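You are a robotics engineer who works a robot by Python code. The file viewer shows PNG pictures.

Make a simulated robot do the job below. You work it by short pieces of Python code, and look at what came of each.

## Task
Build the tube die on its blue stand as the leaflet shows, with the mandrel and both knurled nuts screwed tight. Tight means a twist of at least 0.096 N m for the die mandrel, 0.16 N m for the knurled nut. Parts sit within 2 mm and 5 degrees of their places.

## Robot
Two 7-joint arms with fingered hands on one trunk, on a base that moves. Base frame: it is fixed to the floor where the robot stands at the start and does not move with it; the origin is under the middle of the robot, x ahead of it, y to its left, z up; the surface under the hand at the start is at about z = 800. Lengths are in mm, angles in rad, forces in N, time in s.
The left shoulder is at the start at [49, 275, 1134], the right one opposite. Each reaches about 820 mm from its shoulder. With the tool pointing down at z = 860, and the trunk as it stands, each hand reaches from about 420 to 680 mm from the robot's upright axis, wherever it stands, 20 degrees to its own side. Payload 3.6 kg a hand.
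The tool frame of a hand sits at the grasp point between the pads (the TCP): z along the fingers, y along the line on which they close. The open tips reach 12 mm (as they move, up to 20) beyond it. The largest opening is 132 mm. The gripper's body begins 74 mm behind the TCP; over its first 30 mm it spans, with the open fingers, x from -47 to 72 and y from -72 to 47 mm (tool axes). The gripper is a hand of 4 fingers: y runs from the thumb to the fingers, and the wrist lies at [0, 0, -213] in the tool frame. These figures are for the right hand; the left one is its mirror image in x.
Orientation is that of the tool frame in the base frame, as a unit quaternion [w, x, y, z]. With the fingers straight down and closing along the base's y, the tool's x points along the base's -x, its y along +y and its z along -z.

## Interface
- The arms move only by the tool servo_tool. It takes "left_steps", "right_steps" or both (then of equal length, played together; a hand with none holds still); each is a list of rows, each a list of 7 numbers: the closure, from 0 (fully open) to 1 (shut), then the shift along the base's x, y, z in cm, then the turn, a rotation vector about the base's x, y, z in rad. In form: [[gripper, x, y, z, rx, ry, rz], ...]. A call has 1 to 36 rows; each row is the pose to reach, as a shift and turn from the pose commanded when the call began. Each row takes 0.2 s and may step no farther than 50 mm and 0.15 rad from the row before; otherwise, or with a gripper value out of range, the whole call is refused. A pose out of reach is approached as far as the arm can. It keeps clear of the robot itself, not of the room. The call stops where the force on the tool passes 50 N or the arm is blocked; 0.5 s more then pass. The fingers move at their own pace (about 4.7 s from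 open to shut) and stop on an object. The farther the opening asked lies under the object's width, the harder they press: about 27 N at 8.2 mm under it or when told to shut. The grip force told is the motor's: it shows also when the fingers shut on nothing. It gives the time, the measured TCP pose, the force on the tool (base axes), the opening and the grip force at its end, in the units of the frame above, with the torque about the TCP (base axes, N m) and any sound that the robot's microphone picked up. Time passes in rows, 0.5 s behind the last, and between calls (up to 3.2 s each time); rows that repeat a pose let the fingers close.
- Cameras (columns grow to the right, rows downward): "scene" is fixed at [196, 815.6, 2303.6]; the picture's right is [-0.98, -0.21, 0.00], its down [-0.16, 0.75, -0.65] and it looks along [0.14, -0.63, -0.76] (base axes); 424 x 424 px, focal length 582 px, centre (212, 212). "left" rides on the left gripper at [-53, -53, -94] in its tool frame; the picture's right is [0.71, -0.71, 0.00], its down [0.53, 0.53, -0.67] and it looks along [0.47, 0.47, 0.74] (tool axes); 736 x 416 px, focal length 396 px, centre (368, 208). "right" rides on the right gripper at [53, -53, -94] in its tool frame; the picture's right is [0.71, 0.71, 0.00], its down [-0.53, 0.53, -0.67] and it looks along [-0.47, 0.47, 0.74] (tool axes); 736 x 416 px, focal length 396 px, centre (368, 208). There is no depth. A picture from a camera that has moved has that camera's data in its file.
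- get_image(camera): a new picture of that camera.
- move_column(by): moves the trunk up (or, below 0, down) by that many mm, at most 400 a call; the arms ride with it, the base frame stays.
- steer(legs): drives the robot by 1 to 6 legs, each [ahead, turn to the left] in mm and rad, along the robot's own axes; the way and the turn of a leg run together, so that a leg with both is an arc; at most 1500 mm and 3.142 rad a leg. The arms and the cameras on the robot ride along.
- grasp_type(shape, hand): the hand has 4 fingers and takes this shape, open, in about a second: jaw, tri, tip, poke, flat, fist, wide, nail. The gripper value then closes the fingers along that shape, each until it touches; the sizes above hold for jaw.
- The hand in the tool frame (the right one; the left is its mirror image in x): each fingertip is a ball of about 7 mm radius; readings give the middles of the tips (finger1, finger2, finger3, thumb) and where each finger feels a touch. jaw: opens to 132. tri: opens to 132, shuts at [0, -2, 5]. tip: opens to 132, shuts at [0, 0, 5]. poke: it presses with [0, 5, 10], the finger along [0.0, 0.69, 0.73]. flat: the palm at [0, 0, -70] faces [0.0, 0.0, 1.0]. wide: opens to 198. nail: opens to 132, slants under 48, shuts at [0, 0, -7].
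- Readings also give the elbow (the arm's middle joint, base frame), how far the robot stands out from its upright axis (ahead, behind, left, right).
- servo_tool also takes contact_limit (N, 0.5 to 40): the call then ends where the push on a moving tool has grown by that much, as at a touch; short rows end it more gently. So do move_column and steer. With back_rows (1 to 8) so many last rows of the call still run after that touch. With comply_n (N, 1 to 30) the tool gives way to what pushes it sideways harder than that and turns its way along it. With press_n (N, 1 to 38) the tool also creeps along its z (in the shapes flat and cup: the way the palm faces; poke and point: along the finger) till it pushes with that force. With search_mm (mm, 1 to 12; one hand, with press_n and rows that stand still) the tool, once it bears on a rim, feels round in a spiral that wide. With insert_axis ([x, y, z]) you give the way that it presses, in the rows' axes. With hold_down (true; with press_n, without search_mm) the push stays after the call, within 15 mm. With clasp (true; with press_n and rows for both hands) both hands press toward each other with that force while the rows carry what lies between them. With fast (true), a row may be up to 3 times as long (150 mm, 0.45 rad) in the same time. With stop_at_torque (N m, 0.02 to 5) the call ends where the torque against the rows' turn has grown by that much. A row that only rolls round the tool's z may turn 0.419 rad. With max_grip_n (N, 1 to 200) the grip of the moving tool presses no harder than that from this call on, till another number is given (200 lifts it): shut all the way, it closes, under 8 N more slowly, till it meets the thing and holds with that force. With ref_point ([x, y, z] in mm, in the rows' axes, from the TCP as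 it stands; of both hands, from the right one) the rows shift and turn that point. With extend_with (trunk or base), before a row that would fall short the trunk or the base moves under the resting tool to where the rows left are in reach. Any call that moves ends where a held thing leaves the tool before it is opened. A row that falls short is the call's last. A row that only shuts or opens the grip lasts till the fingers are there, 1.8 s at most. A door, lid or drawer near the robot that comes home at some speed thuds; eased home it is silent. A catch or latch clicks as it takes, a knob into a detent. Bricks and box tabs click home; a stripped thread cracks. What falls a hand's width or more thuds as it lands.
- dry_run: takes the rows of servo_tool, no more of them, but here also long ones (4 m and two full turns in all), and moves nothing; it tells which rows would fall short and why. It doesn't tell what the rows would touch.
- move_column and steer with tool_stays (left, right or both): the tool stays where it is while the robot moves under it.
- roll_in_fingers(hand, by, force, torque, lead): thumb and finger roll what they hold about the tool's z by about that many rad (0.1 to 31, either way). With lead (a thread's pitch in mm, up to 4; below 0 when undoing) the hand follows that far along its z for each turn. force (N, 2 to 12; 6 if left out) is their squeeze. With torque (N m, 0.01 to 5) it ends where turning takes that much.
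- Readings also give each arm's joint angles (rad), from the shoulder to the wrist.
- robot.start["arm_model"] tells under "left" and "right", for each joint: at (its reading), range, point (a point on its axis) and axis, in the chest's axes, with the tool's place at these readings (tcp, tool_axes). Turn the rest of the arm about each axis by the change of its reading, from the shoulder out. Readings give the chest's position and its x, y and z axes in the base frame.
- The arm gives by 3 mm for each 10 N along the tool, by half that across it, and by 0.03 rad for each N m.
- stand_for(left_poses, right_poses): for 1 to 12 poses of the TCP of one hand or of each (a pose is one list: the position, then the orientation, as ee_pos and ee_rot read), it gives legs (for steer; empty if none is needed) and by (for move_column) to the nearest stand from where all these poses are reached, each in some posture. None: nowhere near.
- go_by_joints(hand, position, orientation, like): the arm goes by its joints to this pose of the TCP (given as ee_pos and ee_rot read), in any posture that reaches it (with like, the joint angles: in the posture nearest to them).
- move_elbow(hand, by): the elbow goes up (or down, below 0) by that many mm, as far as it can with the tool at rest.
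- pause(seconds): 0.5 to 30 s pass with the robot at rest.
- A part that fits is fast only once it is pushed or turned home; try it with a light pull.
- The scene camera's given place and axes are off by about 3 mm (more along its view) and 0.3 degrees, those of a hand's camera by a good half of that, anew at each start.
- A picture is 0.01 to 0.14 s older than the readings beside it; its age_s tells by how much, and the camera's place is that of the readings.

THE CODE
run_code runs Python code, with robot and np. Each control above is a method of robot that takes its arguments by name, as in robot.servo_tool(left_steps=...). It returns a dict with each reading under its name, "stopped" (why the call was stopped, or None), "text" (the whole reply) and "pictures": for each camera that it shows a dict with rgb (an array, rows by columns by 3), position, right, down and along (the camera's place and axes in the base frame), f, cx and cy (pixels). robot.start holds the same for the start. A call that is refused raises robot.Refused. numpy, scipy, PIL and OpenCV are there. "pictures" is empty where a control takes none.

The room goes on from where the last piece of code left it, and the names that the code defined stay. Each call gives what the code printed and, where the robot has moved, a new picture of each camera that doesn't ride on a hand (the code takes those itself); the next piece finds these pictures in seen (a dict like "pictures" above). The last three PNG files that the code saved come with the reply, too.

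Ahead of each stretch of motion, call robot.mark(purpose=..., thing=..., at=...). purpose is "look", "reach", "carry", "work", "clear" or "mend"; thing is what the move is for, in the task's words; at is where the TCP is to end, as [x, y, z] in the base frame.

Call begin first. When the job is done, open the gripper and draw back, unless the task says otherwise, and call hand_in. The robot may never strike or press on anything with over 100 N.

Request:
begin()

```text
The code runs in /workdir/runs/start0.
clock: 0.0
left_ee_pos: [351.6, -53.1, 1104.2]
left_ee_rot: [0.0, 0.0, 1.0, 0.0]
left_ft_force: [-0.4, 0.0, 0.2]
left_wrist_torque: [-0.01, 0.02, 0.0]
left_opening: 131.8
left_grasp_force: 0.1
left_shape: jaw
left_fingertips: [[-73.2, 0.5, 5.3], [0.3, 73.0, 5.1], [73.8, 0.2, 4.7], [-1.2, -72.6, 4.9]]
left_joint angles: [1.923, 0.33, -1.005, 1.487, -1.281, 1.843, 0.073]
left_elbow: [342.9, 224.5, 1235.9]
right_ee_pos: [313.5, -431.7, 1200.7]
right_ee_rot: [0.0, 0.0, 1.0, 0.0]
right_ft_force: [-0.2, -0.2, 0.1]
right_wrist_torque: [0.02, 0.01, 0.03]
right_opening: 132.0
right_grasp_force: 0.0
right_shape: jaw
right_fingertips: [[72.5, -0.5, 5.1], [0.5, 71.8, 5.5], [-71.9, 0.0, 5.6], [-0.2, -73.4, 4.7]]
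right_joint angles: [0.23, 2.499, 0.051, 1.696, -0.618, 1.674, 1.754]
right_elbow: [30.0, -467.7, 1362.8]
trunk travel left (down, up): [-385.0, 290.0]
robot x, y, heading: [-1.6, -3.7, 0.001]
stands out: [431.0, 250.0, 345.0, 538.0]
chest position: [10.3, -1.5, 1108.1]
chest axes: [[0.999, 0.0, -0.0451], [0.0, 1.0, 0.0001], [0.0451, -0.0001, 0.999]]
at 0 s; pictures: scene
```

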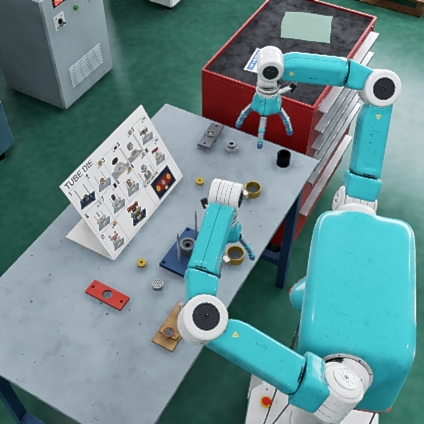

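```python
from PIL import Image
import json
print(robot.start.keys())
def save(p,name,scale=1):
    im=Image.fromarray(p['rgb'].astype(np.uint8))
    if scale!=1: im=im.resize((int(im.width*scale),int(im.height*scale)),Image.LANCZOS)
    im.save(name)
P={}
for c in ['scene','left','right']:
    r=robot.get_image(camera=c)
    P[c]=r['pictures'][c]
    print(c,{k:v for k,v in P[c].items() if k!='rgb'})
    save(P[c],c+'.png',3 if c=='scene' else 2)
print(robot.start['arm_model'])
```

```text
dict_keys(['stopped', 'text', 'clock', 'left_ee_pos', 'left_ee_rot', 'left_ft_force', 'left_wrist_torque', 'left_opening', 'left_grasp_force', 'left_shape', 'left_fingertips', 'left_joint angles', 'left_elbow', 'right_ee_pos', 'right_ee_rot', 'right_ft_force', 'right_wrist_torque', 'right_opening', 'right_grasp_force', 'right_shape', 'right_fingertips', 'right_joint angles', 'right_elbow', 'trunk travel left (down, up)', 'robot x, y, heading', 'stands out', 'chest position', 'chest axes', 'pictures', 'arm_model'])
scene {'position': array([ 196. ,  815.6, 2303.6]), 'right': array([-0.9777, -0.2101,  0.    ]), 'down': array([-0.1605,  0.7466, -0.6456]), 'along': array([ 0.1357, -0.6312, -0.7636]), 'f': 582.5, 'cx': 212.0, 'cy': 212.0, 'age_s': 0.072}
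left {'position': array([ 403.7, -106.3, 1196.8]), 'right': array([-7.073e-01, -7.069e-01, -3.000e-04]), 'down': array([-0.5253,  0.5253,  0.6694]), 'along': array([-0.4731,  0.4736, -0.7429]), 'f': 396.4, 'cx': 368.0, 'cy': 208.0, 'age_s': 0.019}
right {'position': array([ 262.5, -484.3, 1294.6]), 'right': array([-0.7078,  0.7064,  0.001 ]), 'down': array([0.5261, 0.5261, 0.6682]), 'along': array([ 0.4715,  0.4735, -0.744 ]), 'f': 396.4, 'cx': 368.0, 'cy': 208.0, 'age_s': 0.026}
{'left': {'at': [1.92353, 0.32917, -1.00583, 1.48632, -1.28142, 1.84377, 0.07313], 'range': [[-1.15192, 2.96706], [-0.40143, 2.56563], [-2.56563, 2.56563], [0.03491, 2.51327], [-2.86234, 2.86234], [-2.00713, 2.00713], [-3.00197, 3.00197]], 'point': [[19.2, 214.6, 1.5], [38.0, 274.7, 27.3], [125.8, 267.7, 59.1], [325.9, 223.6, 140.1], [345.9, 135.3, 173.9], [329.8, -52.8, 226.0], [332.3, -52.8, 171.1]], 'axis': [[0.0002, -0.9554, -0.2955], [-0.3461, -0.2773, 0.8963], [-0.9378, 0.0741, -0.3392], [0.3071, -0.2786, -0.91], [0.0823, 0.9604, -0.2662], [0.9963, -0.0729, 0.045], [-0.0452, 0.0001, 0.999]], 'slides': [False, False, False, False, False, False, False], 'tcp': [339.4, -52.8, 13.4], 'tool_axes': [[-0.999, -0.0001, -0.0452], [-0.0001, 1.0, -0.0001], [0.0452, -0.0001, -0.999]]}, 'right': {'at': [0.23038, 2.49949, 0.05009, 1.69681, -0.6182, 1.67377, 1.75493], 'range': [[-1.15192, 2.96706], [-0.40143, 2.56563], [-2.56563, 2.56563], [0.03491, 2.51327], [-2.86234, 2.86234], [-2.00713, 2.00713], [-3.00197, 3.00197]], 'point': [[19.2, -214.5, 1.5], [23.7, -282.4, 2.0], [11.1, -338.9, 75.6], [9.8, -467.5, 254.4], [99.0, -467.8, 291.6], [289.4, -432.1, 320.3], [291.9, -432.1, 265.4]], 'axis': [[-0.0002, -0.9553, 0.2956], [-0.9734, -0.0675, -0.2188], [-0.1348, -0.6035, 0.7859], [-0.2336, 0.7902, 0.5666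], [0.9722, 0.1822, 0.1468], [-0.183, 0.9831, -0.0081], [0.0451, 0.0001, -0.999]], 'slides': [False, False, False, False, False, False, False], 'tcp': [299.0, -432.1, 107.7], 'tool_axes': [[-0.999, -0.0002, -0.0451], [-0.0002, 1.0, 0.0001], [0.0451, 0.0001, -0.999]]}}
at 0 s; pictures: scene.png, left.png, right.png
```

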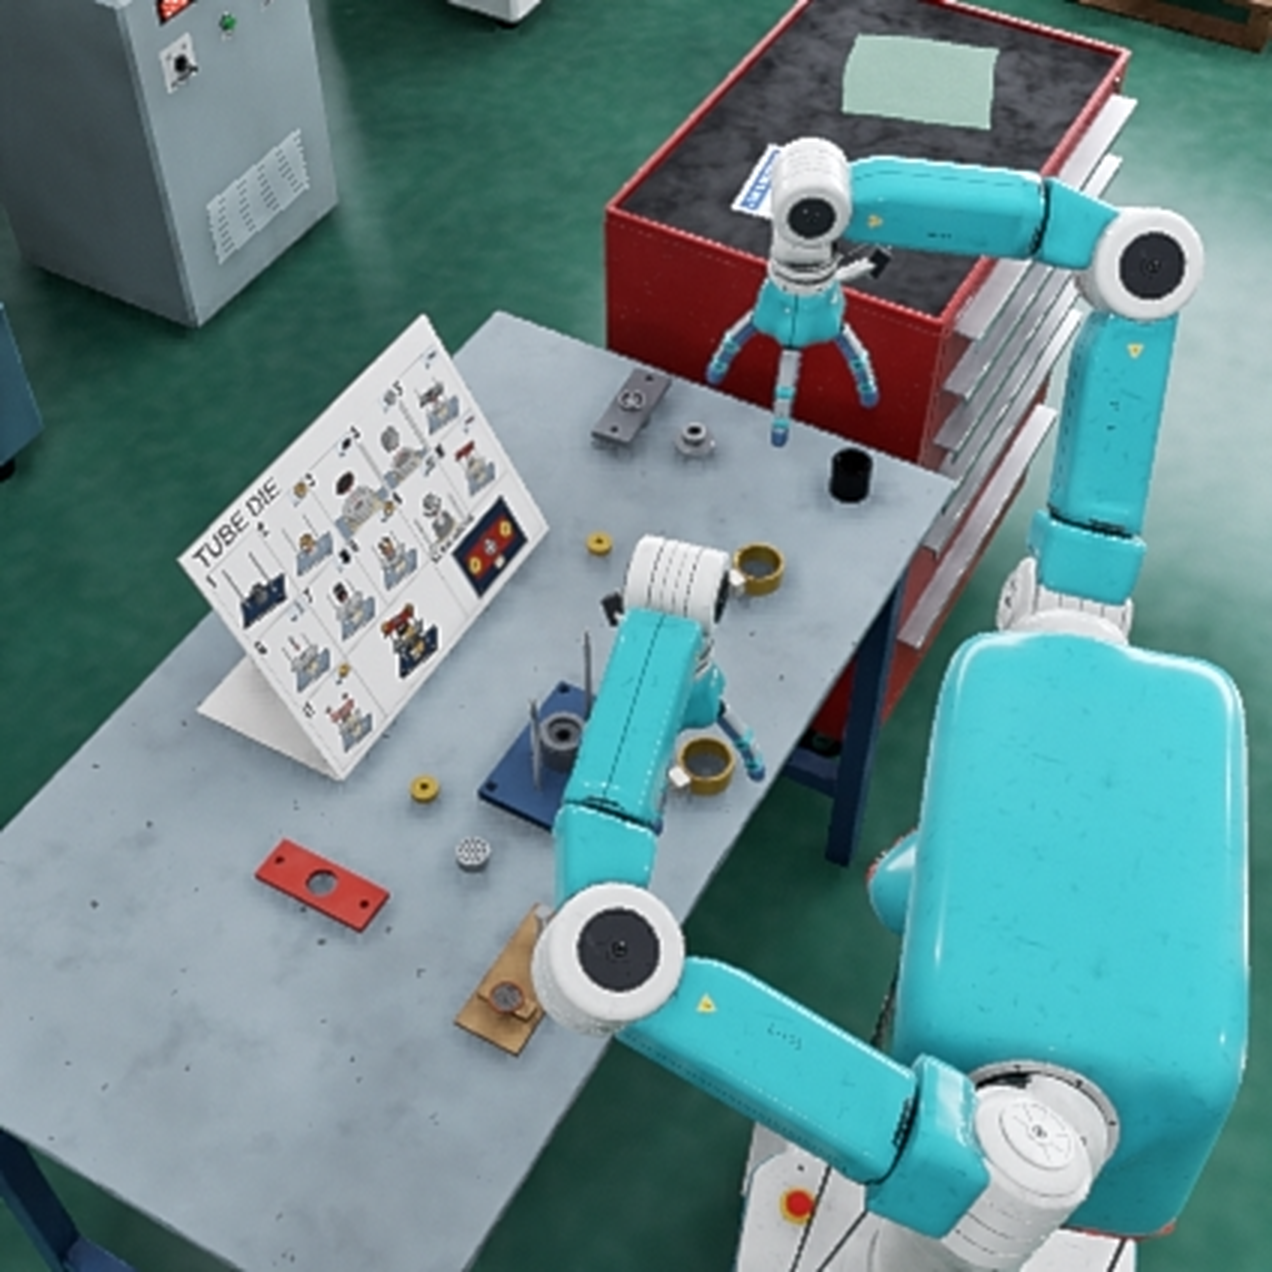

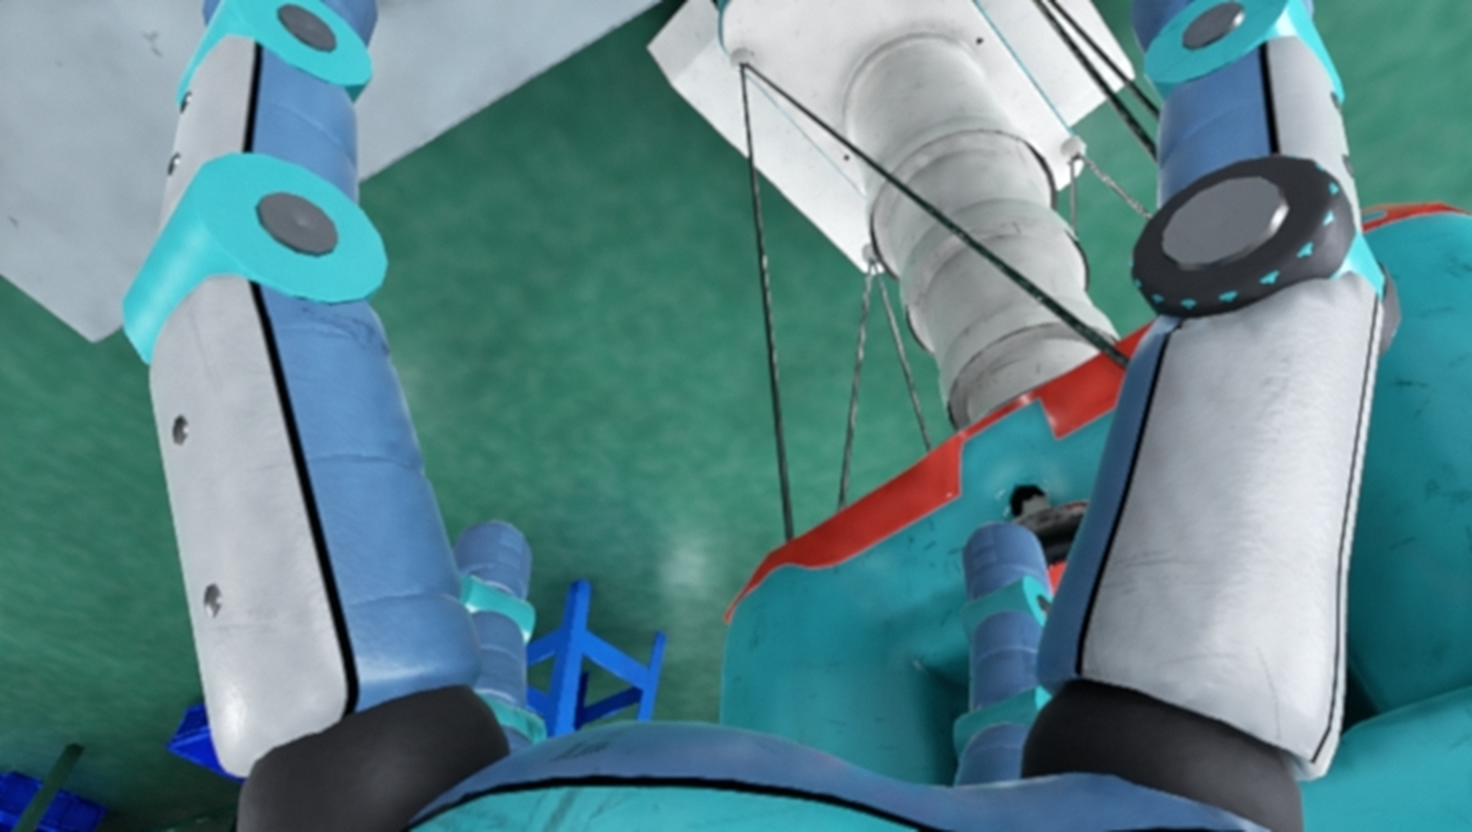

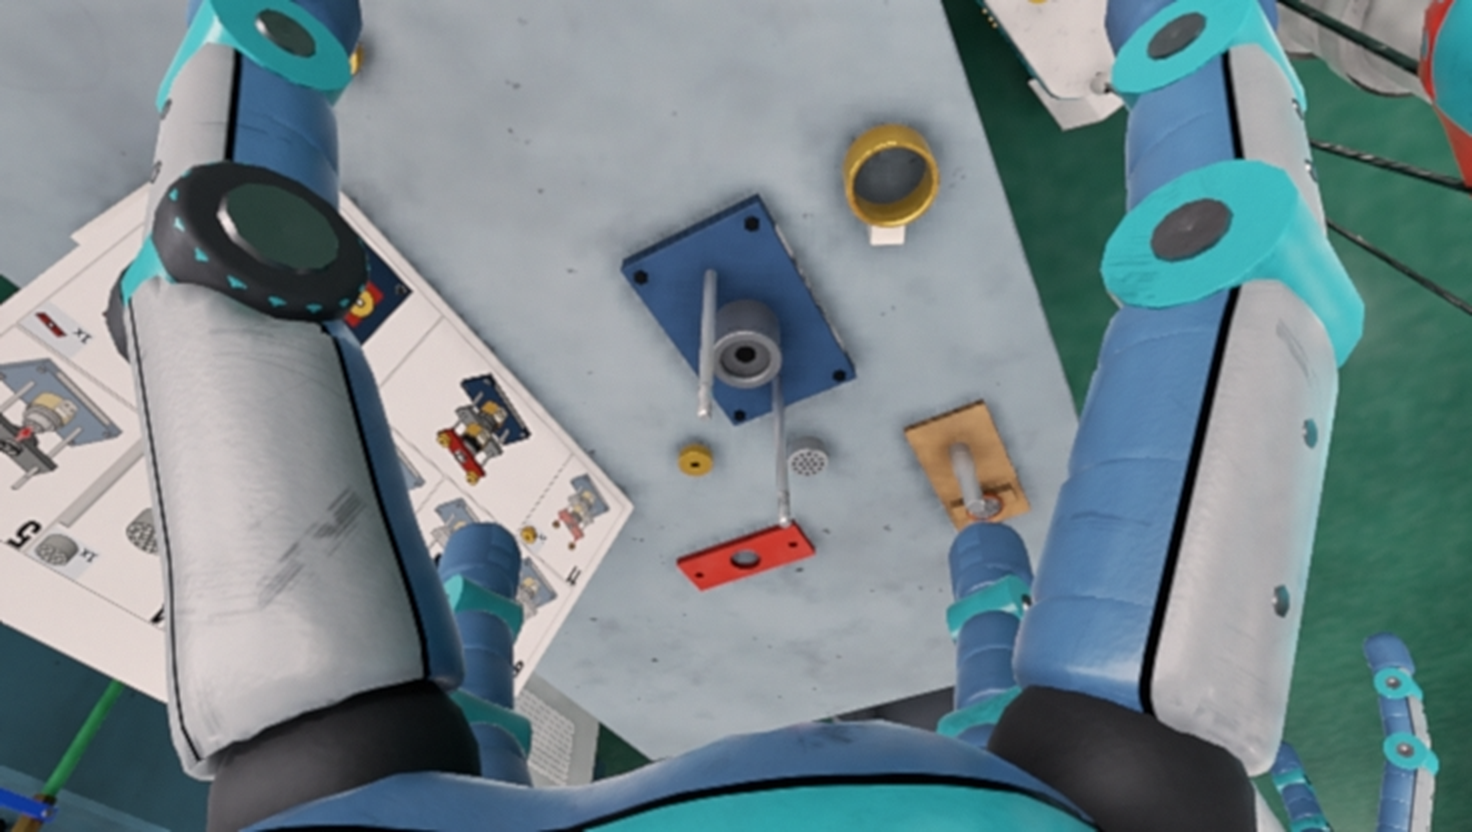

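```python
import cv2
from scipy.spatial.transform import Rotation as Rot
def shot(c,n=1):
    ps=[robot.get_image(camera=c)['pictures'][c] for i in range(n)]
    p=dict(ps[-1]); p['rgb']=np.mean([q['rgb'].astype(float) for q in ps],axis=0)
    return p
def ray(p,u,v):
    d=np.array(p['along'])+np.array(p['right'])*(u-p['cx'])/p['f']+np.array(p['down'])*(v-p['cy'])/p['f']
    return np.array(p['position']),d/np.linalg.norm(d)
def onz(p,u,v,z):
    o,d=ray(p,u,v); return o+d*(z-o[2])/d[2]
def proj(p,X):
    d=np.array(X,float)-p['position']; z=d@p['along']
    return np.stack([p['cx']+p['f']*(d@p['right'])/z,p['cy']+p['f']*(d@p['down'])/z],-1)
def tri(obs):
    A=np.zeros((3,3));b=np.zeros(3)
    for p,u,v in obs:
        o,d=ray(p,u,v);M=np.eye(3)-np.outer(d,d);A+=M;b+=M@o
    X=np.linalg.solve(A,b)
    return X,[np.linalg.norm(np.cross(X-ray(p,u,v)[0],ray(p,u,v)[1])) for p,u,v in obs]
def crop(p,box,name,scale=4):
    im=Image.fromarray(np.clip(p['rgb'],0,255).astype(np.uint8)).crop(box)
    im=im.resize((int(im.width*scale),int(im.height*scale)),Image.BICUBIC); im.save(name)
np.set_printoptions(precision=3,suppress=True)
S0=shot('scene',8); R0=shot('right',8)
crop(S0,(55,95,195,265),'a.png',8)
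crop(S0,(180,110,300,280),'b.png',8)
crop(R0,(290,50,540,310),'c.png',5)
for n,(a,b) in dict(nut=((424,789),(696,460)),red=((322,882),(745,557)),breaker=((473,851),(808,460)),stand=((563,734),(745,354)),ring=((706,760),(891,182)),standc=((480,792),(735,425))).items():
    print(n,tri([(S0,a[0]/3,a[1]/3),(R0,b[0]/2,b[1]/2)]))
for n,(u,v) in dict(grayplate=(631,405),spider=(694,440),black=(851,480),nut2=(599,545),ring2=(758,572),wood=(505,1000),leaf1=(342,779),leaf2=(549,528),t1=(497,311),t2=(958,482),t3=(462,1272)).items():
    print(n,onz(S0,u/3,v/3,800))
```

```text
nut (array([ 630.856, -165.705,  812.34 ]), [np.float64(2.065840173544693), np.float64(2.0658401735445615)])
red (array([698.573, -37.163, 808.86 ]), [np.float64(2.6255355034803736), np.float64(2.6255355034802874)])
breaker (array([ 559.773, -100.586,  816.26 ]), [np.float64(1.7130148879989695), np.float64(1.713014887998921)])
stand (array([ 499.312, -238.675,  850.422]), [np.float64(1.1174681744388149), np.float64(1.1174681744387351)])
ring (array([ 351.463, -256.357,  824.542]), [np.float64(0.12875239052941573), np.float64(0.1287523905292379)])
standc (array([ 573.802, -173.11 ,  815.756]), [np.float64(0.22126857600563463), np.float64(0.22126857600553054)])
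grayplate [ 550.062 -801.131  800.   ]
spider [ 459.768 -754.834  800.   ]
black [ 259.339 -725.765  800.   ]
nut2 [ 535.367 -555.452  800.   ]
ring2 [ 344.989 -552.374  800.   ]
wood [489.932  45.556 800.   ]
leaf1 [ 724.662 -169.25   800.   ]
leaf2 [ 599.677 -569.951  800.   ]
t1 [ 764.509 -944.568  800.   ]
t2 [ 131.512 -749.706  800.   ]
t3 [458.961 305.815 800.   ]
at 0 s; pictures: a.png, b.png, c.png
```

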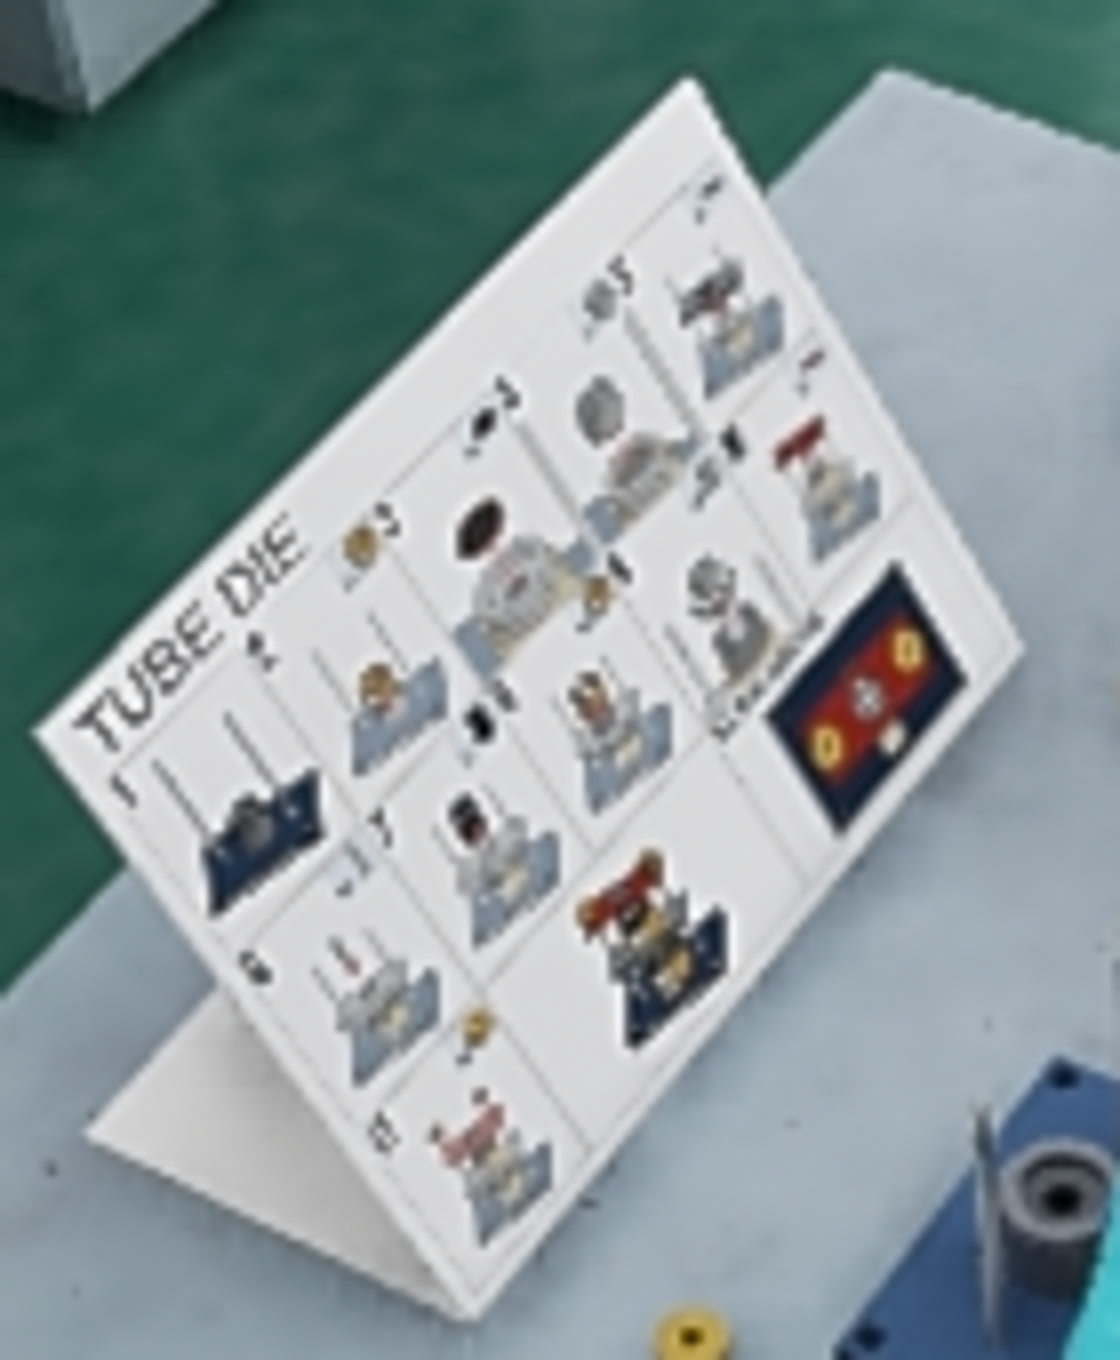

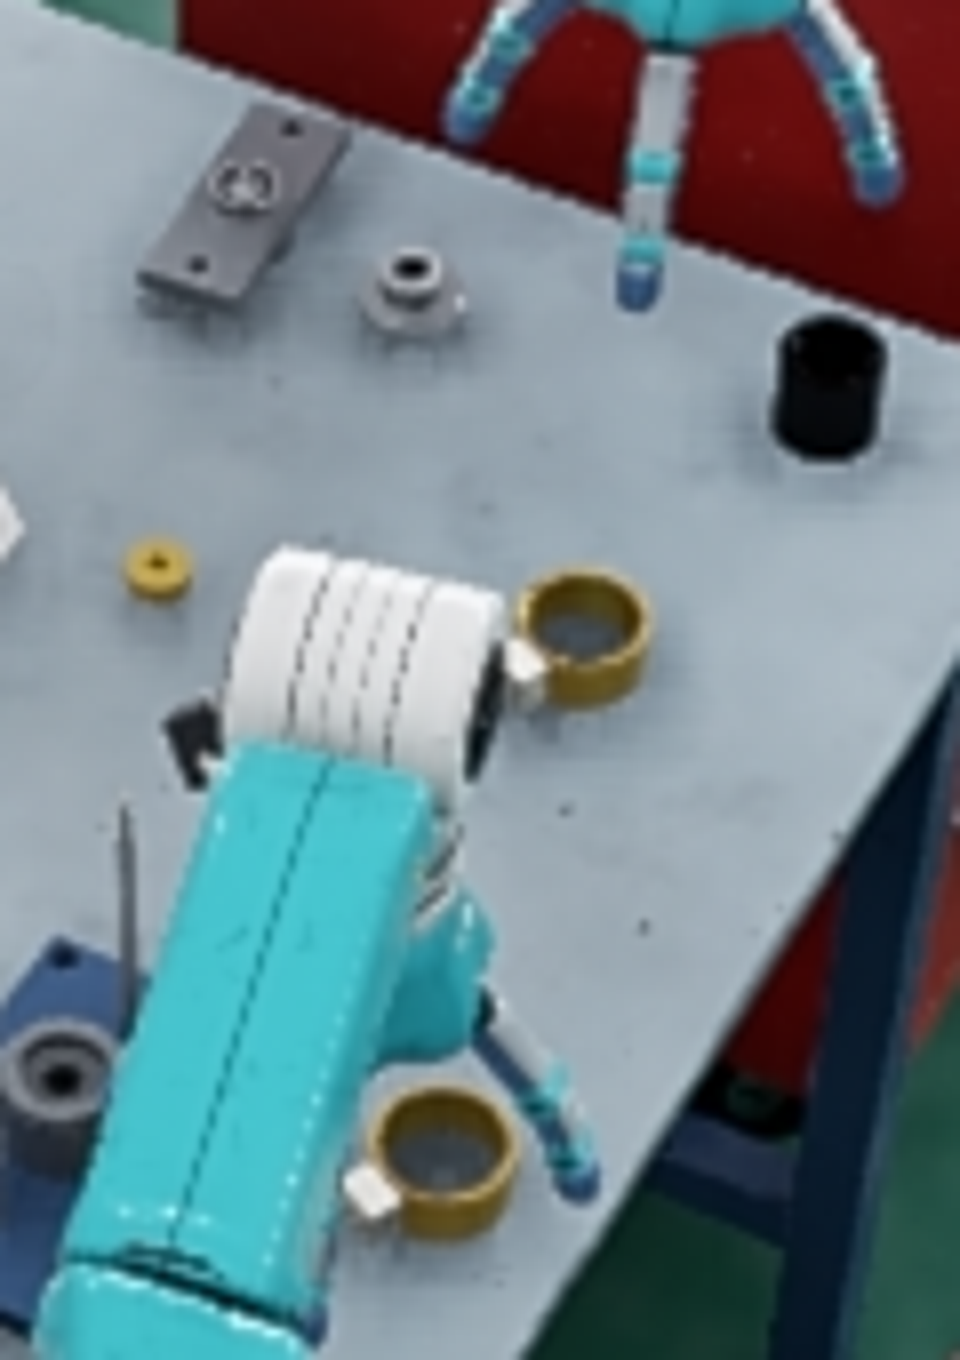

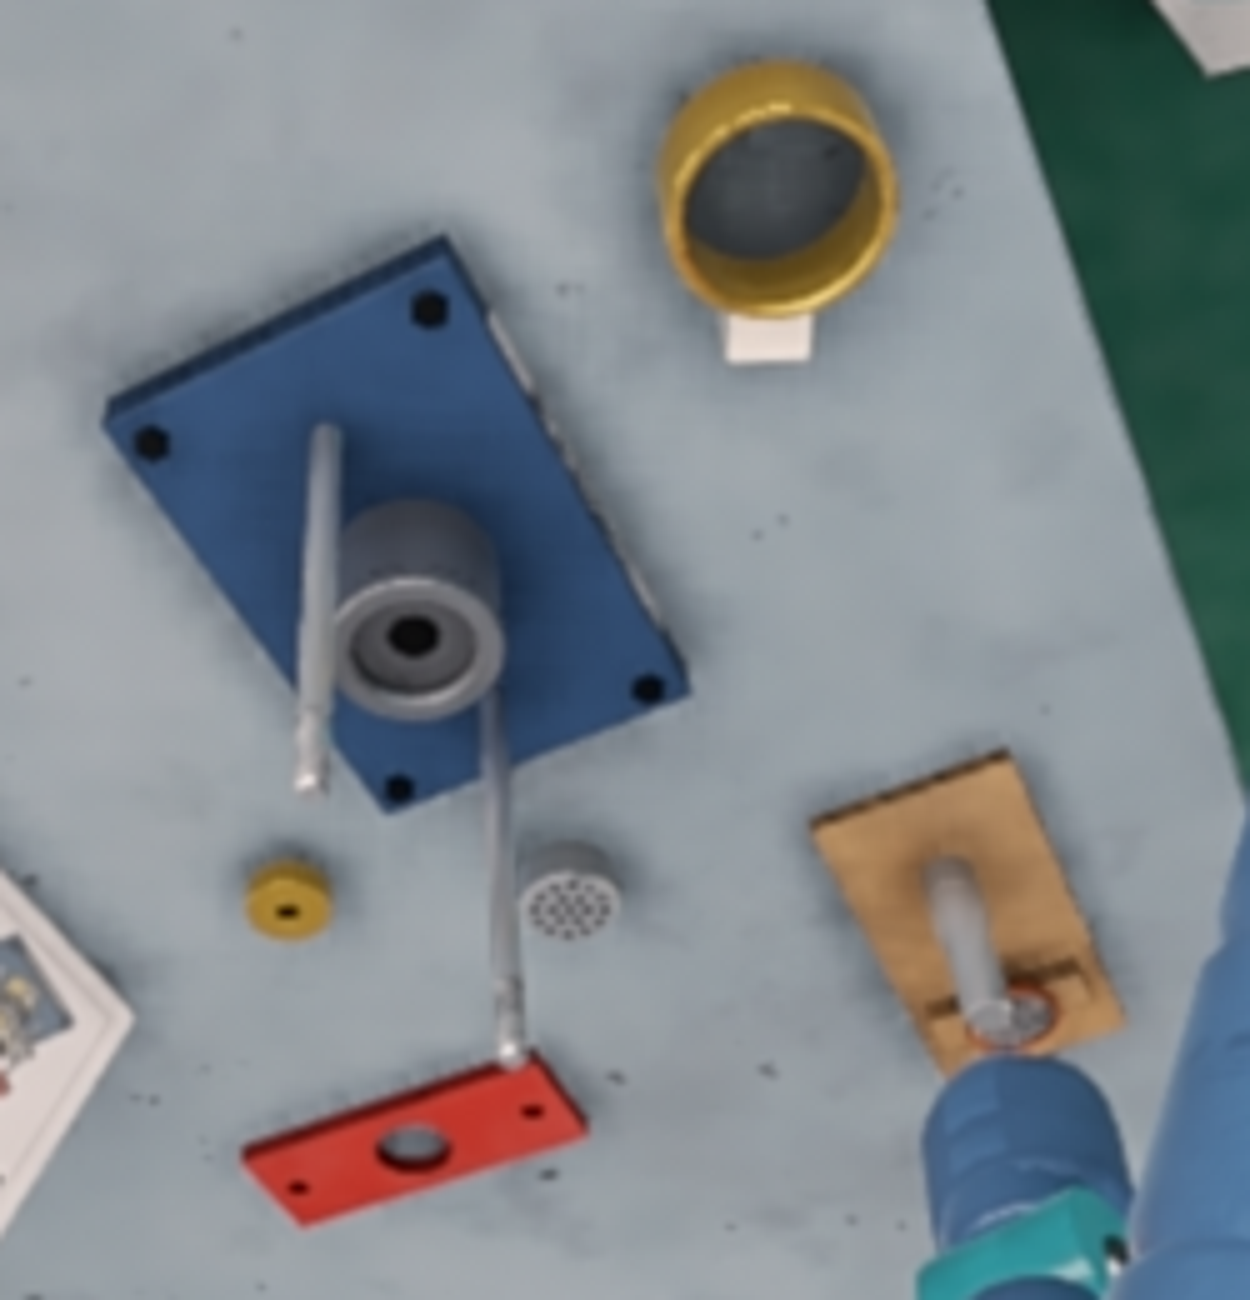

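```python
bl=onz(S0,55+470/8,95+1322/8,802); br=onz(S0,55+1027/8,95+648/8,802)
L=(bl-br); print(np.linalg.norm(L)); L/=np.linalg.norm(L); F=np.array([L[1],-L[0],0]); print(L,F,np.degrees(np.arctan2(F[1],F[0])))
def onplane(p,u,v,X0,n):
    o,d=ray(p,u,v); return o+d*((X0-o)@n)/(d@n)
tl=onplane(S0,55+33/8,95+735/8,bl,L); tr=onplane(S0,55+690/8,95+75/8,br,L)
print(bl,br,tl,tr,np.linalg.norm(tl-bl),np.linalg.norm(tr-br))
print(tri([(S0,55+470/8,95+1322/8),(R0,634/2,507/2)]))
R_DOWN=Rot.from_quat([0,1,0,0])
def Rz(deg): return Rot.from_euler('z',deg,degrees=True)
def ori(yaw): return Rz(yaw)*R_DOWN
def q_of(R):
    x,y,z,w=R.as_quat(); return [w,x,y,z]
def R_of(q): return Rot.from_quat([q[1],q[2],q[3],q[0]])
def pose(p,yaw): return [float(v) for v in p]+[float(v) for v in q_of(ori(yaw))]
rp=[pose([545,-775,825],-20),pose([457,-740,825],-20),pose([259,-705,840],-20),pose([345,-535,820],-20),pose([535,-548,808],-20),pose([499,-239,1020],-20),pose([499,-239,840],-20)]
lp=[pose([490,45,820],0),pose([698,-37,808],0),pose([560,-100,810],0),pose([499,-239,1020],0),pose([499,-239,860],0)]
print(robot.stand_for(left_poses=lp,right_poses=rp))
print(robot.stand_for(right_poses=rp))
print(robot.stand_for(left_poses=lp))
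for p in rp: print(p[:3],robot.stand_for(right_poses=[p])['text'])
for p in lp: print(p[:3],robot.stand_for(left_poses=[p])['text'])
```

```text
422.06969260947534
[0.299 0.954 0.   ] [ 0.954 -0.299  0.   ] -17.395210138501913
[ 724.017 -165.622  802.   ] [ 597.834 -568.389  802.   ] [ 870.019 -211.363 1061.388] [ 742.016 -613.559 1065.302] 301.149898169862 303.57331159966805
(array([ 720.137, -160.798,  807.168]), [np.float64(2.1322677728419275), np.float64(2.1322677728419257)])
{'stopped': None, 'text': 'legs: [[0.0, -0.588], [270.4, 0.0], [0.0, 0.588]]\nby: 200.0', 'legs': [[0.0, -0.588], [270.4, 0.0], [0.0, 0.588]], 'by': 200.0, 'pictures': {}}
{'stopped': None, 'text': 'legs: [[0.0, -0.785], [212.1, 0.0], [0.0, 1.047]]\nby: 100.0', 'legs': [[0.0, -0.785], [212.1, 0.0], [0.0, 1.047]], 'by': 100.0, 'pictures': {}}
{'stopped': None, 'text': 'legs: [[0.0, -0.588], [270.4, 0.0], [0.0, 0.588]]\nby: 0.0', 'legs': [[0.0, -0.588], [270.4, 0.0], [0.0, 0.588]], 'by': 0.0, 'pictures': {}}
[545.0, -775.0, 825.0] legs: [[0.0, -0.983], [270.4, 0.0], [0.0, 0.983]]
by: 0.0
[457.0, -740.0, 825.0] legs: [[0.0, -0.464], [167.7, 0.0], [0.0, 0.464]]
by: 0.0
[259.0, -705.0, 840.0] legs: []
by: 0.0
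[345.0, -535.0, 820.0] legs: []
by: 0.0
[535.0, -548.0, 808.0] legs: [[0.0, -0.785], [106.1, 0.0], [0.0, 0.785]]
by: 0.0
[499.0, -239.0, 1020.0] legs: []
by: 0.0
[499.0, -239.0, 840.0] legs: []
by: 0.0
[490.0, 45.0, 820.0] legs: []
by: -100.0
[698.0, -37.0, 808.0] legs: [[0.0, -0.588], [270.4, 0.0], [0.0, 0.588]]
by: 0.0
[560.0, -100.0, 810.0] legs: [[0.0, -0.464], [167.7, 0.0], [0.0, 0.464]]
by: 0.0
[499.0, -239.0, 1020.0] legs: [[0.0, -0.785], [212.1, 0.0], [0.0, 0.785]]
by: 0.0
[499.0, -239.0, 860.0] legs: [[0.0, -0.785], [212.1, 0.0], [0.0, 0.785]]
by: 0.0
at 0 s; pictures: scene
```

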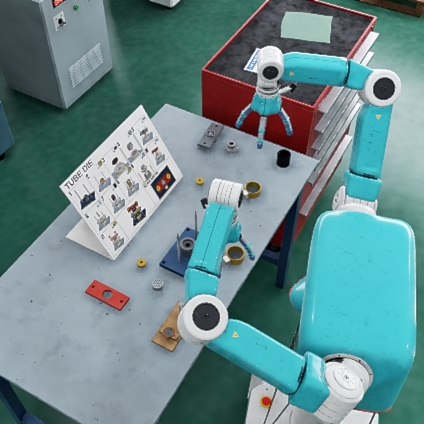

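```python
from scipy.optimize import least_squares
AM=robot.start['arm_model']
def fk(h,q,pts=False):
    m=AM[h]; R=np.eye(3); t=np.zeros(3); P=[]
    for i in range(7):
        a=np.array(m['axis'][i]); a=a/np.linalg.norm(a); p=np.array(m['point'][i])
        P.append(R@p+t)
        Ri=cv2.Rodrigues(a*(q[i]-m['at'][i]))[0]
        t=R@(p-Ri@p)+t; R=R@Ri
    T=np.array(m['tool_axes'])
    if pts: return np.array(P)
    return R@np.array(m['tcp'])+t, R@T
st=robot.start
C0=np.array(st['chest position']); CA=np.array(st['chest axes'])
for h in ['left','right']:
    p,R=fk(h,st[h+'_joint angles']); print(C0+CA.T@p, CA.T@R)
    Pp=fk(h,st[h+'_joint angles'],True); print(C0+Pp@CA); print(np.linalg.norm(np.diff(Pp,axis=0),axis=1))
    for e in [0.035,0.2,0.4,0.6,1,2.5]:
        q=list(st[h+'_joint angles']); q[3]=e; Pp=fk(h,q,True); print(e,np.linalg.norm(Pp[5]-Pp[1]))
F=np.array([0.954,-0.299,0]);F/=np.linalg.norm(F); L=np.array([-F[1],F[0],0])
for n,p in dict(stand=[499,-239,0],gray=[545,-775,0],bush=[457,-740,0],black=[259,-705,0],ring2=[345,-535,0],nut2=[535,-548,0],ring1=[351,-256,0],wood=[490,45,0],red=[698,-37,0],breaker=[560,-100,0],nut1=[631,-166,0],sug=[225,-150,0]).items():
    print(n,np.dot(p,F).round(),np.dot(p,L).round())
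L0=P['left']
print('base corner',onz(L0,648/2,48/2,250),onz(L0,870/2,275/2,250),onz(L0,1135/2,80/2,250))
for z in [800,850,900,950]:
    print(z,onz(L0,725/2,618/2,z),onz(L0,770/2,550/2,z),onz(L0,1145/2,325/2,z))
print('table edge',onz(L0,660/2,0,800)@F,onz(L0,95/2,342/2,800)@F,onz(L0,95/2,342/2,800)@L)
crop(S0,(230,170,424,424),'a.png',5)
```

```text
[ 349.93   -54.266 1106.354] [[-0.996  0.    -0.091]
 [ 0.     1.    -0.002]
 [ 0.091 -0.002 -0.996]]
[[  29.548  213.1   1108.754]
 [  49.496  273.2   1133.677]
 [ 138.657  266.285 1161.462]
 [ 342.263  222.387 1233.329]
 [ 363.776  134.113 1266.256]
 [ 350.057  -53.948 1319.175]
 [ 350.045  -54.03  1264.217]]
[ 68.052  93.643 220.331  96.64  195.845  54.957]
0.035 600.9690707465619
0.2 602.8670209953387
0.4 599.6791079051316
0.6 590.5090727657421
1 554.6501889688438
2.5 245.5839125271342
[ 314.003 -433.526 1202.335] [[-0.996 -0.001 -0.09 ]
 [-0.001  1.     0.001]
 [ 0.09   0.001 -0.996]]
[[  29.548 -216.    1108.711]
 [  34.059 -283.901 1109.   ]
 [  24.819 -340.443 1183.065]
 [  31.646 -469.125 1361.684]
 [ 122.408 -469.427 1394.895]
 [ 313.888 -433.698 1415.155]
 [ 313.939 -433.653 1360.197]]
[ 68.051  93.637 220.248  96.647 195.832  54.957]
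0.035 600.830997283764
0.2 602.7383013464957
0.4 599.562849077701
0.6 590.4063862159896
1 554.5774151888919
2.5 245.6341958497521
stand 548.0 -79.0
gray 752.0 -577.0
bush 657.0 -569.0
black 458.0 -595.0
ring2 489.0 -407.0
nut2 674.0 -363.0
ring1 411.0 -139.0
wood 454.0 189.0
red 677.0 173.0
breaker 564.0 72.0
nut1 652.0 30.0
sug 260.0 -76.0
base corner [268.222 170.692 250.   ] [-144.633  180.039  250.   ] [-155.517 -202.937  250.   ]
800 [-10.288 321.639 800.   ] [ 30.559 228.942 800.   ] [ 27.321 -82.77  800.   ]
850 [ 41.878 267.715 850.   ] [ 77.578 186.699 850.   ] [ 74.748 -85.735 850.   ]
900 [ 94.044 213.791 900.   ] [124.597 144.456 900.   ] [122.175 -88.7   900.   ]
950 [146.209 159.867 950.   ] [171.615 102.213 950.   ] [169.601 -91.665 950.   ]
table edge 343.32158133466845 339.70187689834853 509.53647027472886
at 0 s; pictures: a.png
```

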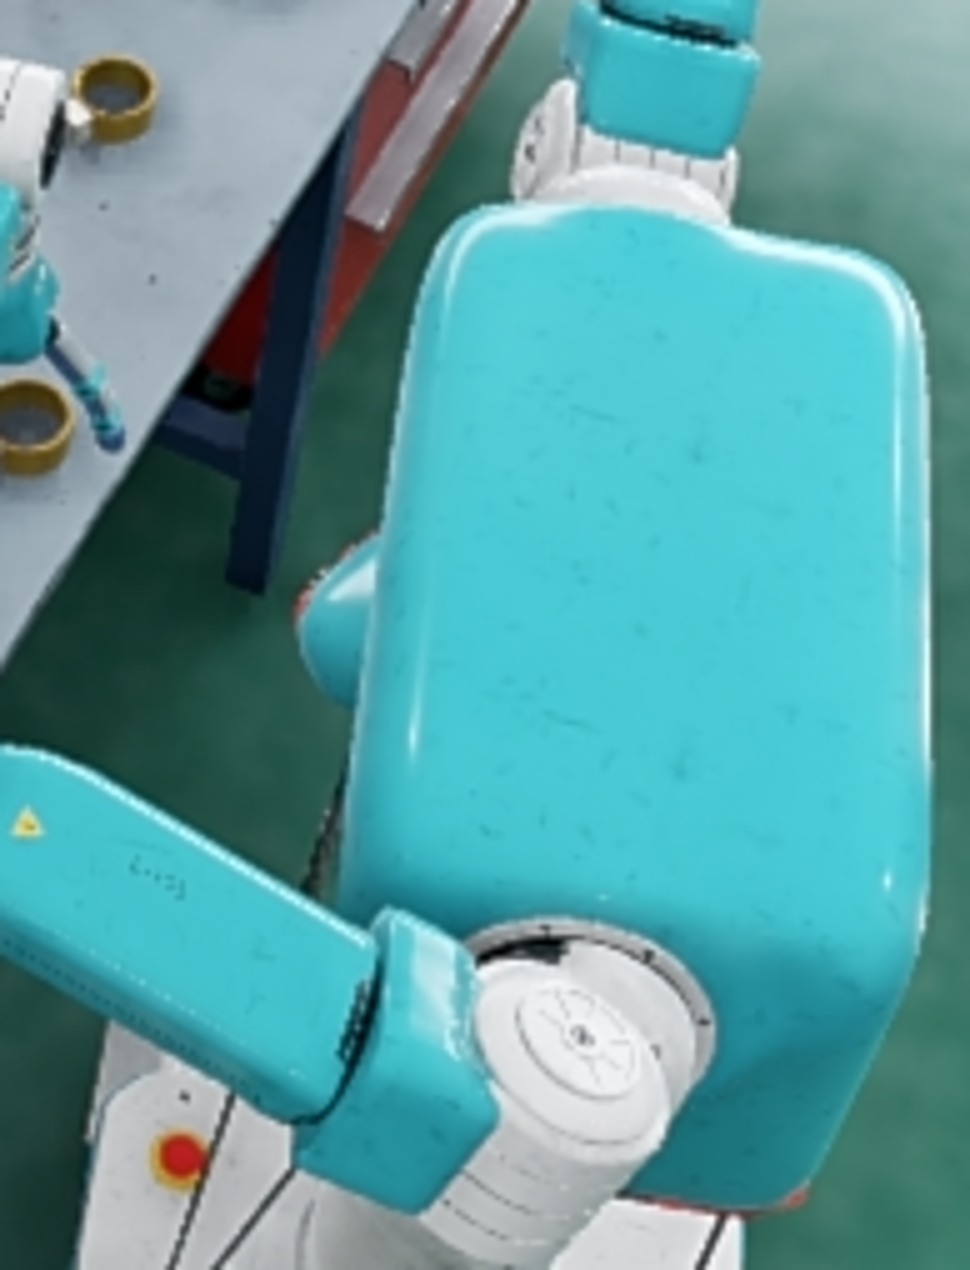

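```python
def fk(h,q,pts=False):
    m=AM[h]; R=np.eye(3); t=np.zeros(3); P=[]
    for i in range(7):
        a=np.array(m['axis'][i]); a=a/np.linalg.norm(a); p=np.array(m['point'][i])
        P.append(R@p+t)
        Ri=cv2.Rodrigues(a*(q[i]-m['at'][i]))[0]
        t=R@(p-Ri@p)+t; R=R@Ri
    if pts: return np.array(P)
    return R@np.array(m['tcp'])+t, R@np.array(m['tool_axes']).T
Z=np.array([0,0,1.])
def B(f,l,z): return F*f+L*l+Z*z
STATE=dict(robot.start); GR={'left':0.,'right':0.}
def upd(r):
    for k,v in r.items():
        if k not in('pictures',): STATE[k]=v
    return r
def cur(h): return np.array(STATE[h+'_ee_pos'],float),R_of(STATE[h+'_ee_rot'])
def yaw_of(R):
    y=R.apply([0,1,0]); return np.degrees(np.arctan2(-y[0],y[1]))
def rep(h,r=None):
    r=r or STATE; p,R=cur(h)
    print(h,'stop:',r.get('stopped'),'| pos',p,'yaw %.1f'%yaw_of(R),'zaxis',R.apply([0,0,1]),'F',STATE[h+'_ft_force'],'T',STATE[h+'_wrist_torque'],'open',STATE[h+'_opening'],'grip',STATE[h+'_grasp_force'],'q',STATE[h+'_joint angles'],'t',STATE['clock'])
def plan(h,wps,vmax=40,wmax=0.13,blend=0.0,g0=None,minrows=2):
    """wps: list of (pos,Rot or None,grip or None); smooth eased path; returns absolute samples"""
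    p0,R0_=cur(h); g=GR[h] if g0 is None else g0
    Ps=[p0];Rs=[R0_];Gs=[g]
    for w in wps:
        Ps.append(np.array(w[0],float)); Rs.append(w[1] if len(w)>1 and w[1] is not None else Rs[-1]); Gs.append(w[2] if len(w)>2 and w[2] is not None else Gs[-1])
    dp=[];dq=[];dg=[]
    for i in range(len(Ps)-1):
        rv=(Rs[i+1]*Rs[i].inv()).as_rotvec()
        c=max(np.linalg.norm(Ps[i+1]-Ps[i])/vmax,np.linalg.norm(rv)/wmax,0.05)
        n=max(2,int(c*40))
        s=np.arange(n)/n
        dp.append(Ps[i]+np.outer(s,Ps[i+1]-Ps[i])); dq.append((Rot.from_rotvec(np.outer(s,rv))*Rs[i]).as_quat()); dg.append(Gs[i]+s*(Gs[i+1]-Gs[i]))
    dp=np.vstack(dp+[Ps[-1][None]]);dq=np.vstack(dq+[Rs[-1].as_quat()[None]]);dg=np.concatenate(dg+[[Gs[-1]]])
    for i in range(1,len(dq)):
        if dq[i]@dq[i-1]<0: dq[i]*=-1
    k=int(blend*40)
    if k>0 and len(dp)>k+1:
        def sm(a):
            e=np.vstack([2*a[0]-a[k:0:-1],a,2*a[-1]-a[-2:-k-2:-1]])
            return np.stack([np.convolve(e[:,j],np.ones(2*k+1)/(2*k+1),'valid') for j in range(a.shape[1])],1)
        dp=sm(dp);dq=sm(dq)
    T=(len(dp)-1)/40.
    n=minrows
    while True:
        v=np.minimum(1,np.minimum(np.arange(1,n+1),np.arange(n,0,-1))/3.)
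        if v.sum()>=T: break
        n+=1
    s=np.cumsum(v)/v.sum()*(len(dp)-1); ix=np.arange(len(dp))
    out=[]
    for x in s:
        out.append((np.array([np.interp(x,ix,dp[:,j]) for j in range(3)]),Rot.from_quat([np.interp(x,ix,dq[:,j]) for j in range(4)]),float(np.interp(x,ix,dg))))
    return out
def torows(samples,p0,R0_):
    rows=[];prev=np.zeros(3)
    for p,R,g in samples:
        rv=(R*R0_.inv()).as_rotvec(); a=np.linalg.norm(rv)
        if a>1e-6:
            alt=rv*(1-2*np.pi/a)
            if np.linalg.norm(alt-prev)<np.linalg.norm(rv-prev): rv=alt
        prev=rv
        rows.append([float(np.clip(g,0,1))]+[float(x) for x in (p-p0)/10]+[float(x) for x in rv])
    return rows
def go(h,wps,dry=False,vmax=40,wmax=0.13,blend=0.0,g0=None,minrows=2,quiet=False,**kw):
    sm=plan(h,wps,vmax,wmax,blend,g0,minrows); p0,R0_=cur(h)
    if dry:
        if len(sm)>36: sm=[sm[int(i)] for i in np.linspace(0,len(sm)-1,36).round()]
        r=robot.dry_run(**{h+'_steps':torows(sm,p0,R0_)}); print(len(sm),r['text']); return r
    while sm:
        ch=sm[:36]; sm=sm[36:]
        r=upd(robot.servo_tool(**{h+'_steps':torows(ch,p0,R0_)},**kw)); GR[h]=ch[-1][2]
        p0,R0_=ch[-1][:2]
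        if r['stopped']: break
    if not quiet: rep(h,r)
    return r
def mark(purpose,thing,at): robot.mark(purpose=purpose,thing=thing,at=[float(x) for x in at])
CAMOFF={'right':np.array([53,-53,-94.]),'left':np.array([-53,-53,-94.])}
def lookpose(h,cam,az,tilt):
    yaw=az-(45 if h=='right' else 135)
    ax=np.array([np.sin(np.radians(az)),-np.cos(np.radians(az)),0])
    R=Rot.from_rotvec(ax*np.radians(tilt))*ori(yaw)
    return cam-R.apply(CAMOFF[h]),R
l1=lookpose('right',B(590,-255,1150),-15,10); l2=lookpose('right',B(590,-105,1150),-5,10)
print(l1[0],l2[0],l1[1].apply([-0.47,0.47,0.74]))
go('right',[l1,l2],dry=True);
```

```text
[ 573.799 -443.111 1070.444] [ 621.388 -284.503 1070.444] [ 0.756 -0.203 -0.613]
15 right hand would fall short: row 9, 10, 11, 12, 13, 14, 15 (row 9: joint 1, 2 at its end (1 is at the shoulder); short by 17.0 mm and 0.052 rad; another posture of the arm reaches the last pose; with extend_with the robot looks for a place from which the rows are in reach)
right fingertips at the last pose, as now bent (base frame): [[577.0, -230.0, 1058.0], [677.0, -239.0, 1075.0], [668.0, -340.0, 1075.0], [567.0, -332.0, 1057.0]]
at 0 s; pictures: scene
```

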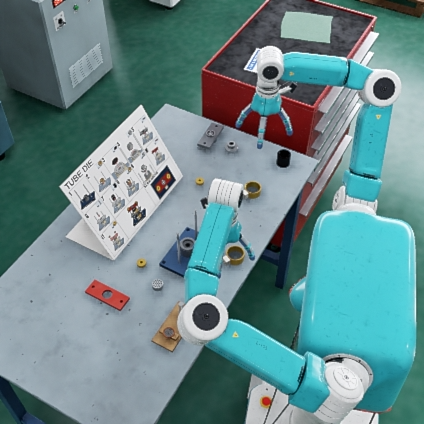

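```python
def chest(): return np.array(STATE['chest position']),np.array(STATE['chest axes'])
def ik(h,p,R,q0,ch=None,w=0.5):
    C,A=ch or chest(); pc=A@(np.array(p)-C); Rc=A@R.as_matrix()
    rg=np.array(AM[h]['range']); mid=rg.mean(1); half=(rg[:,1]-rg[:,0])/2
    def res(q):
        a,b=fk(h,q)
        return np.concatenate([a-pc,200*cv2.Rodrigues(b@Rc.T)[0].ravel(),w*((q-mid)/half)**3])
    s=least_squares(res,np.clip(q0,rg[:,0]+1e-3,rg[:,1]-1e-3),bounds=(rg[:,0],rg[:,1]),max_nfev=150)
    Pp=fk(h,s.x,True)
    return s.x,np.linalg.norm(s.fun[:6]),np.min(half-abs(s.x-mid)),C+Pp[3]@A
rng=np.random.default_rng(0)
def iks(h,p,R,ch=None,n=12):
    rg=np.array(AM[h]['range']); out=[]
    for i in range(n):
        s=ik(h,p,R,rng.uniform(rg[:,0],rg[:,1]),ch,w=3)
        if s[1]<1 and all(np.linalg.norm(s[0]-o[0])>0.5 for o in out): out.append(s)
    return out
for nm,(p,R) in dict(l1=l1,l2=l2,ring=([351,-256,825],ori(5)),place=([499,-239,840],ori(117)),above=([499,-239,1020],ori(117))).items():
    print(nm)
    for s in iks('right',p,R): print('  ',s[0],round(s[2],2),s[3].round())
```

```text
l1
   [ 1.937  1.231 -1.809  1.161 -1.198  1.446  2.869] 0.13 [ 253. -479. 1259.]
   [ 1.969  0.154  1.869  1.16  -1.704 -1.602 -1.436] 0.4 [ 345. -225. 1224.]
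   [ 1.786  1.241 -1.531  1.162  1.796 -1.548 -0.24 ] 0.46 [ 257. -488. 1235.]
l2
   [ 2.008  0.858 -1.887  0.997 -1.051  1.395  2.878] 0.12 [ 312. -378. 1271.]
   [ 1.841  0.878 -1.509  0.999  1.807 -1.547 -0.202] 0.46 [ 322. -394. 1236.]
   [ 2.042 -0.044  1.968  0.997  1.437  1.597  1.914] 0.36 [ 328. -162. 1222.]
ring
   [ 1.178  1.198 -1.337  2.241 -1.772  1.358  2.792] 0.21 [ 251. -519. 1104.]
place
   [ 1.493  0.955 -1.581  1.62  -1.497  1.245  0.477] 0.76 [ 316. -444. 1143.]
   [ 2.052 -0.364  2.494  1.604  1.438  1.153 -1.239] 0.04 [ 288.  -76. 1166.]
   [ 1.422  0.952 -1.476  1.62   1.59  -1.31  -2.661] 0.34 [ 314. -449. 1127.]
above
   [ 1.906  1.057 -1.659  1.592 -1.159  1.453  0.379] 0.55 [ 289. -437. 1255.]
   [ 2.295 -0.316  2.288  1.582 -1.895 -1.521  1.955] 0.09 [ 263.  -71. 1238.]
   [ 1.756  1.054 -1.432  1.592  1.874 -1.571 -2.718] 0.28 [ 297. -446. 1224.]
at 0 s; pictures: none, as the robot has not moved
```

```python
l1=lookpose('right',B(585,-265,1150),-12,10)
qg=ik('right',*l1,[1.937,1.231,-1.809,1.161,-1.198,1.446,2.869],w=3)[0]; print(qg)
q0=np.array(STATE['right_joint angles']); C,A=chest()
for s in np.linspace(0,1,9):
    p,R=fk('right',q0+s*(qg-q0)); p=C+A.T@p; print(round(p@F),round(p@L),round(p[2]),(A.T@R)[:,2])
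```

```text
[ 1.929  1.263 -1.787  1.195 -1.208  1.449  2.824]
429 -320 1202 [ 0.001  0.001 -1.   ]
452 -374 1194 [ 0.124  0.118 -0.985]
479 -409 1165 [ 0.2    0.221 -0.955]
512 -419 1126 [ 0.227  0.302 -0.926]
548 -404 1086 [ 0.215  0.349 -0.912]
584 -370 1056 [ 0.178  0.348 -0.921]
617 -328 1040 [ 0.141  0.285 -0.948]
647 -288 1044 [ 0.132  0.155 -0.979]
675 -257 1070 [ 0.17  -0.036 -0.985]
at 0 s; pictures: none, as the robot has not moved
```

```python
mark('look','leaflet',l1[0])
r=upd(robot.go_by_joints(hand='right',position=[float(x) for x in l1[0]],orientation=[float(x) for x in q_of(l1[1])],like=[float(x) for x in qg])); rep('right',r)
def shot(c,n=1):
    rs=[robot.get_image(camera=c) for i in range(n)]; upd(rs[-1])
    ps=[r['pictures'][c] for r in rs]
    p=dict(ps[-1]); p['rgb']=np.mean([q['rgb'].astype(float) for q in ps],axis=0)
    if c!='scene': p['tcp'],p['R']=cur(c); p['tips']=STATE[c+'_fingertips']; p['hand']=c
    return p
R1=shot('right',6); save(R1,'a.png',2)
print(R1['R'].inv().apply(R1['position']-R1['tcp']))
```

```text
right stop: None | pos [ 568.  -446.8 1070.3] yaw -56.4 zaxis [ 0.167 -0.034 -0.985] F [-0.7, 0.1, -0.7] T [0.02, 0.03, 0.02] open 132.0 grip 0.1 q [1.906, 1.267, -1.744, 1.194, -1.229, 1.468, 2.826] t 4.3
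[ 55.224 -52.496 -94.604]
at 4 s; pictures: scene, a.png
```

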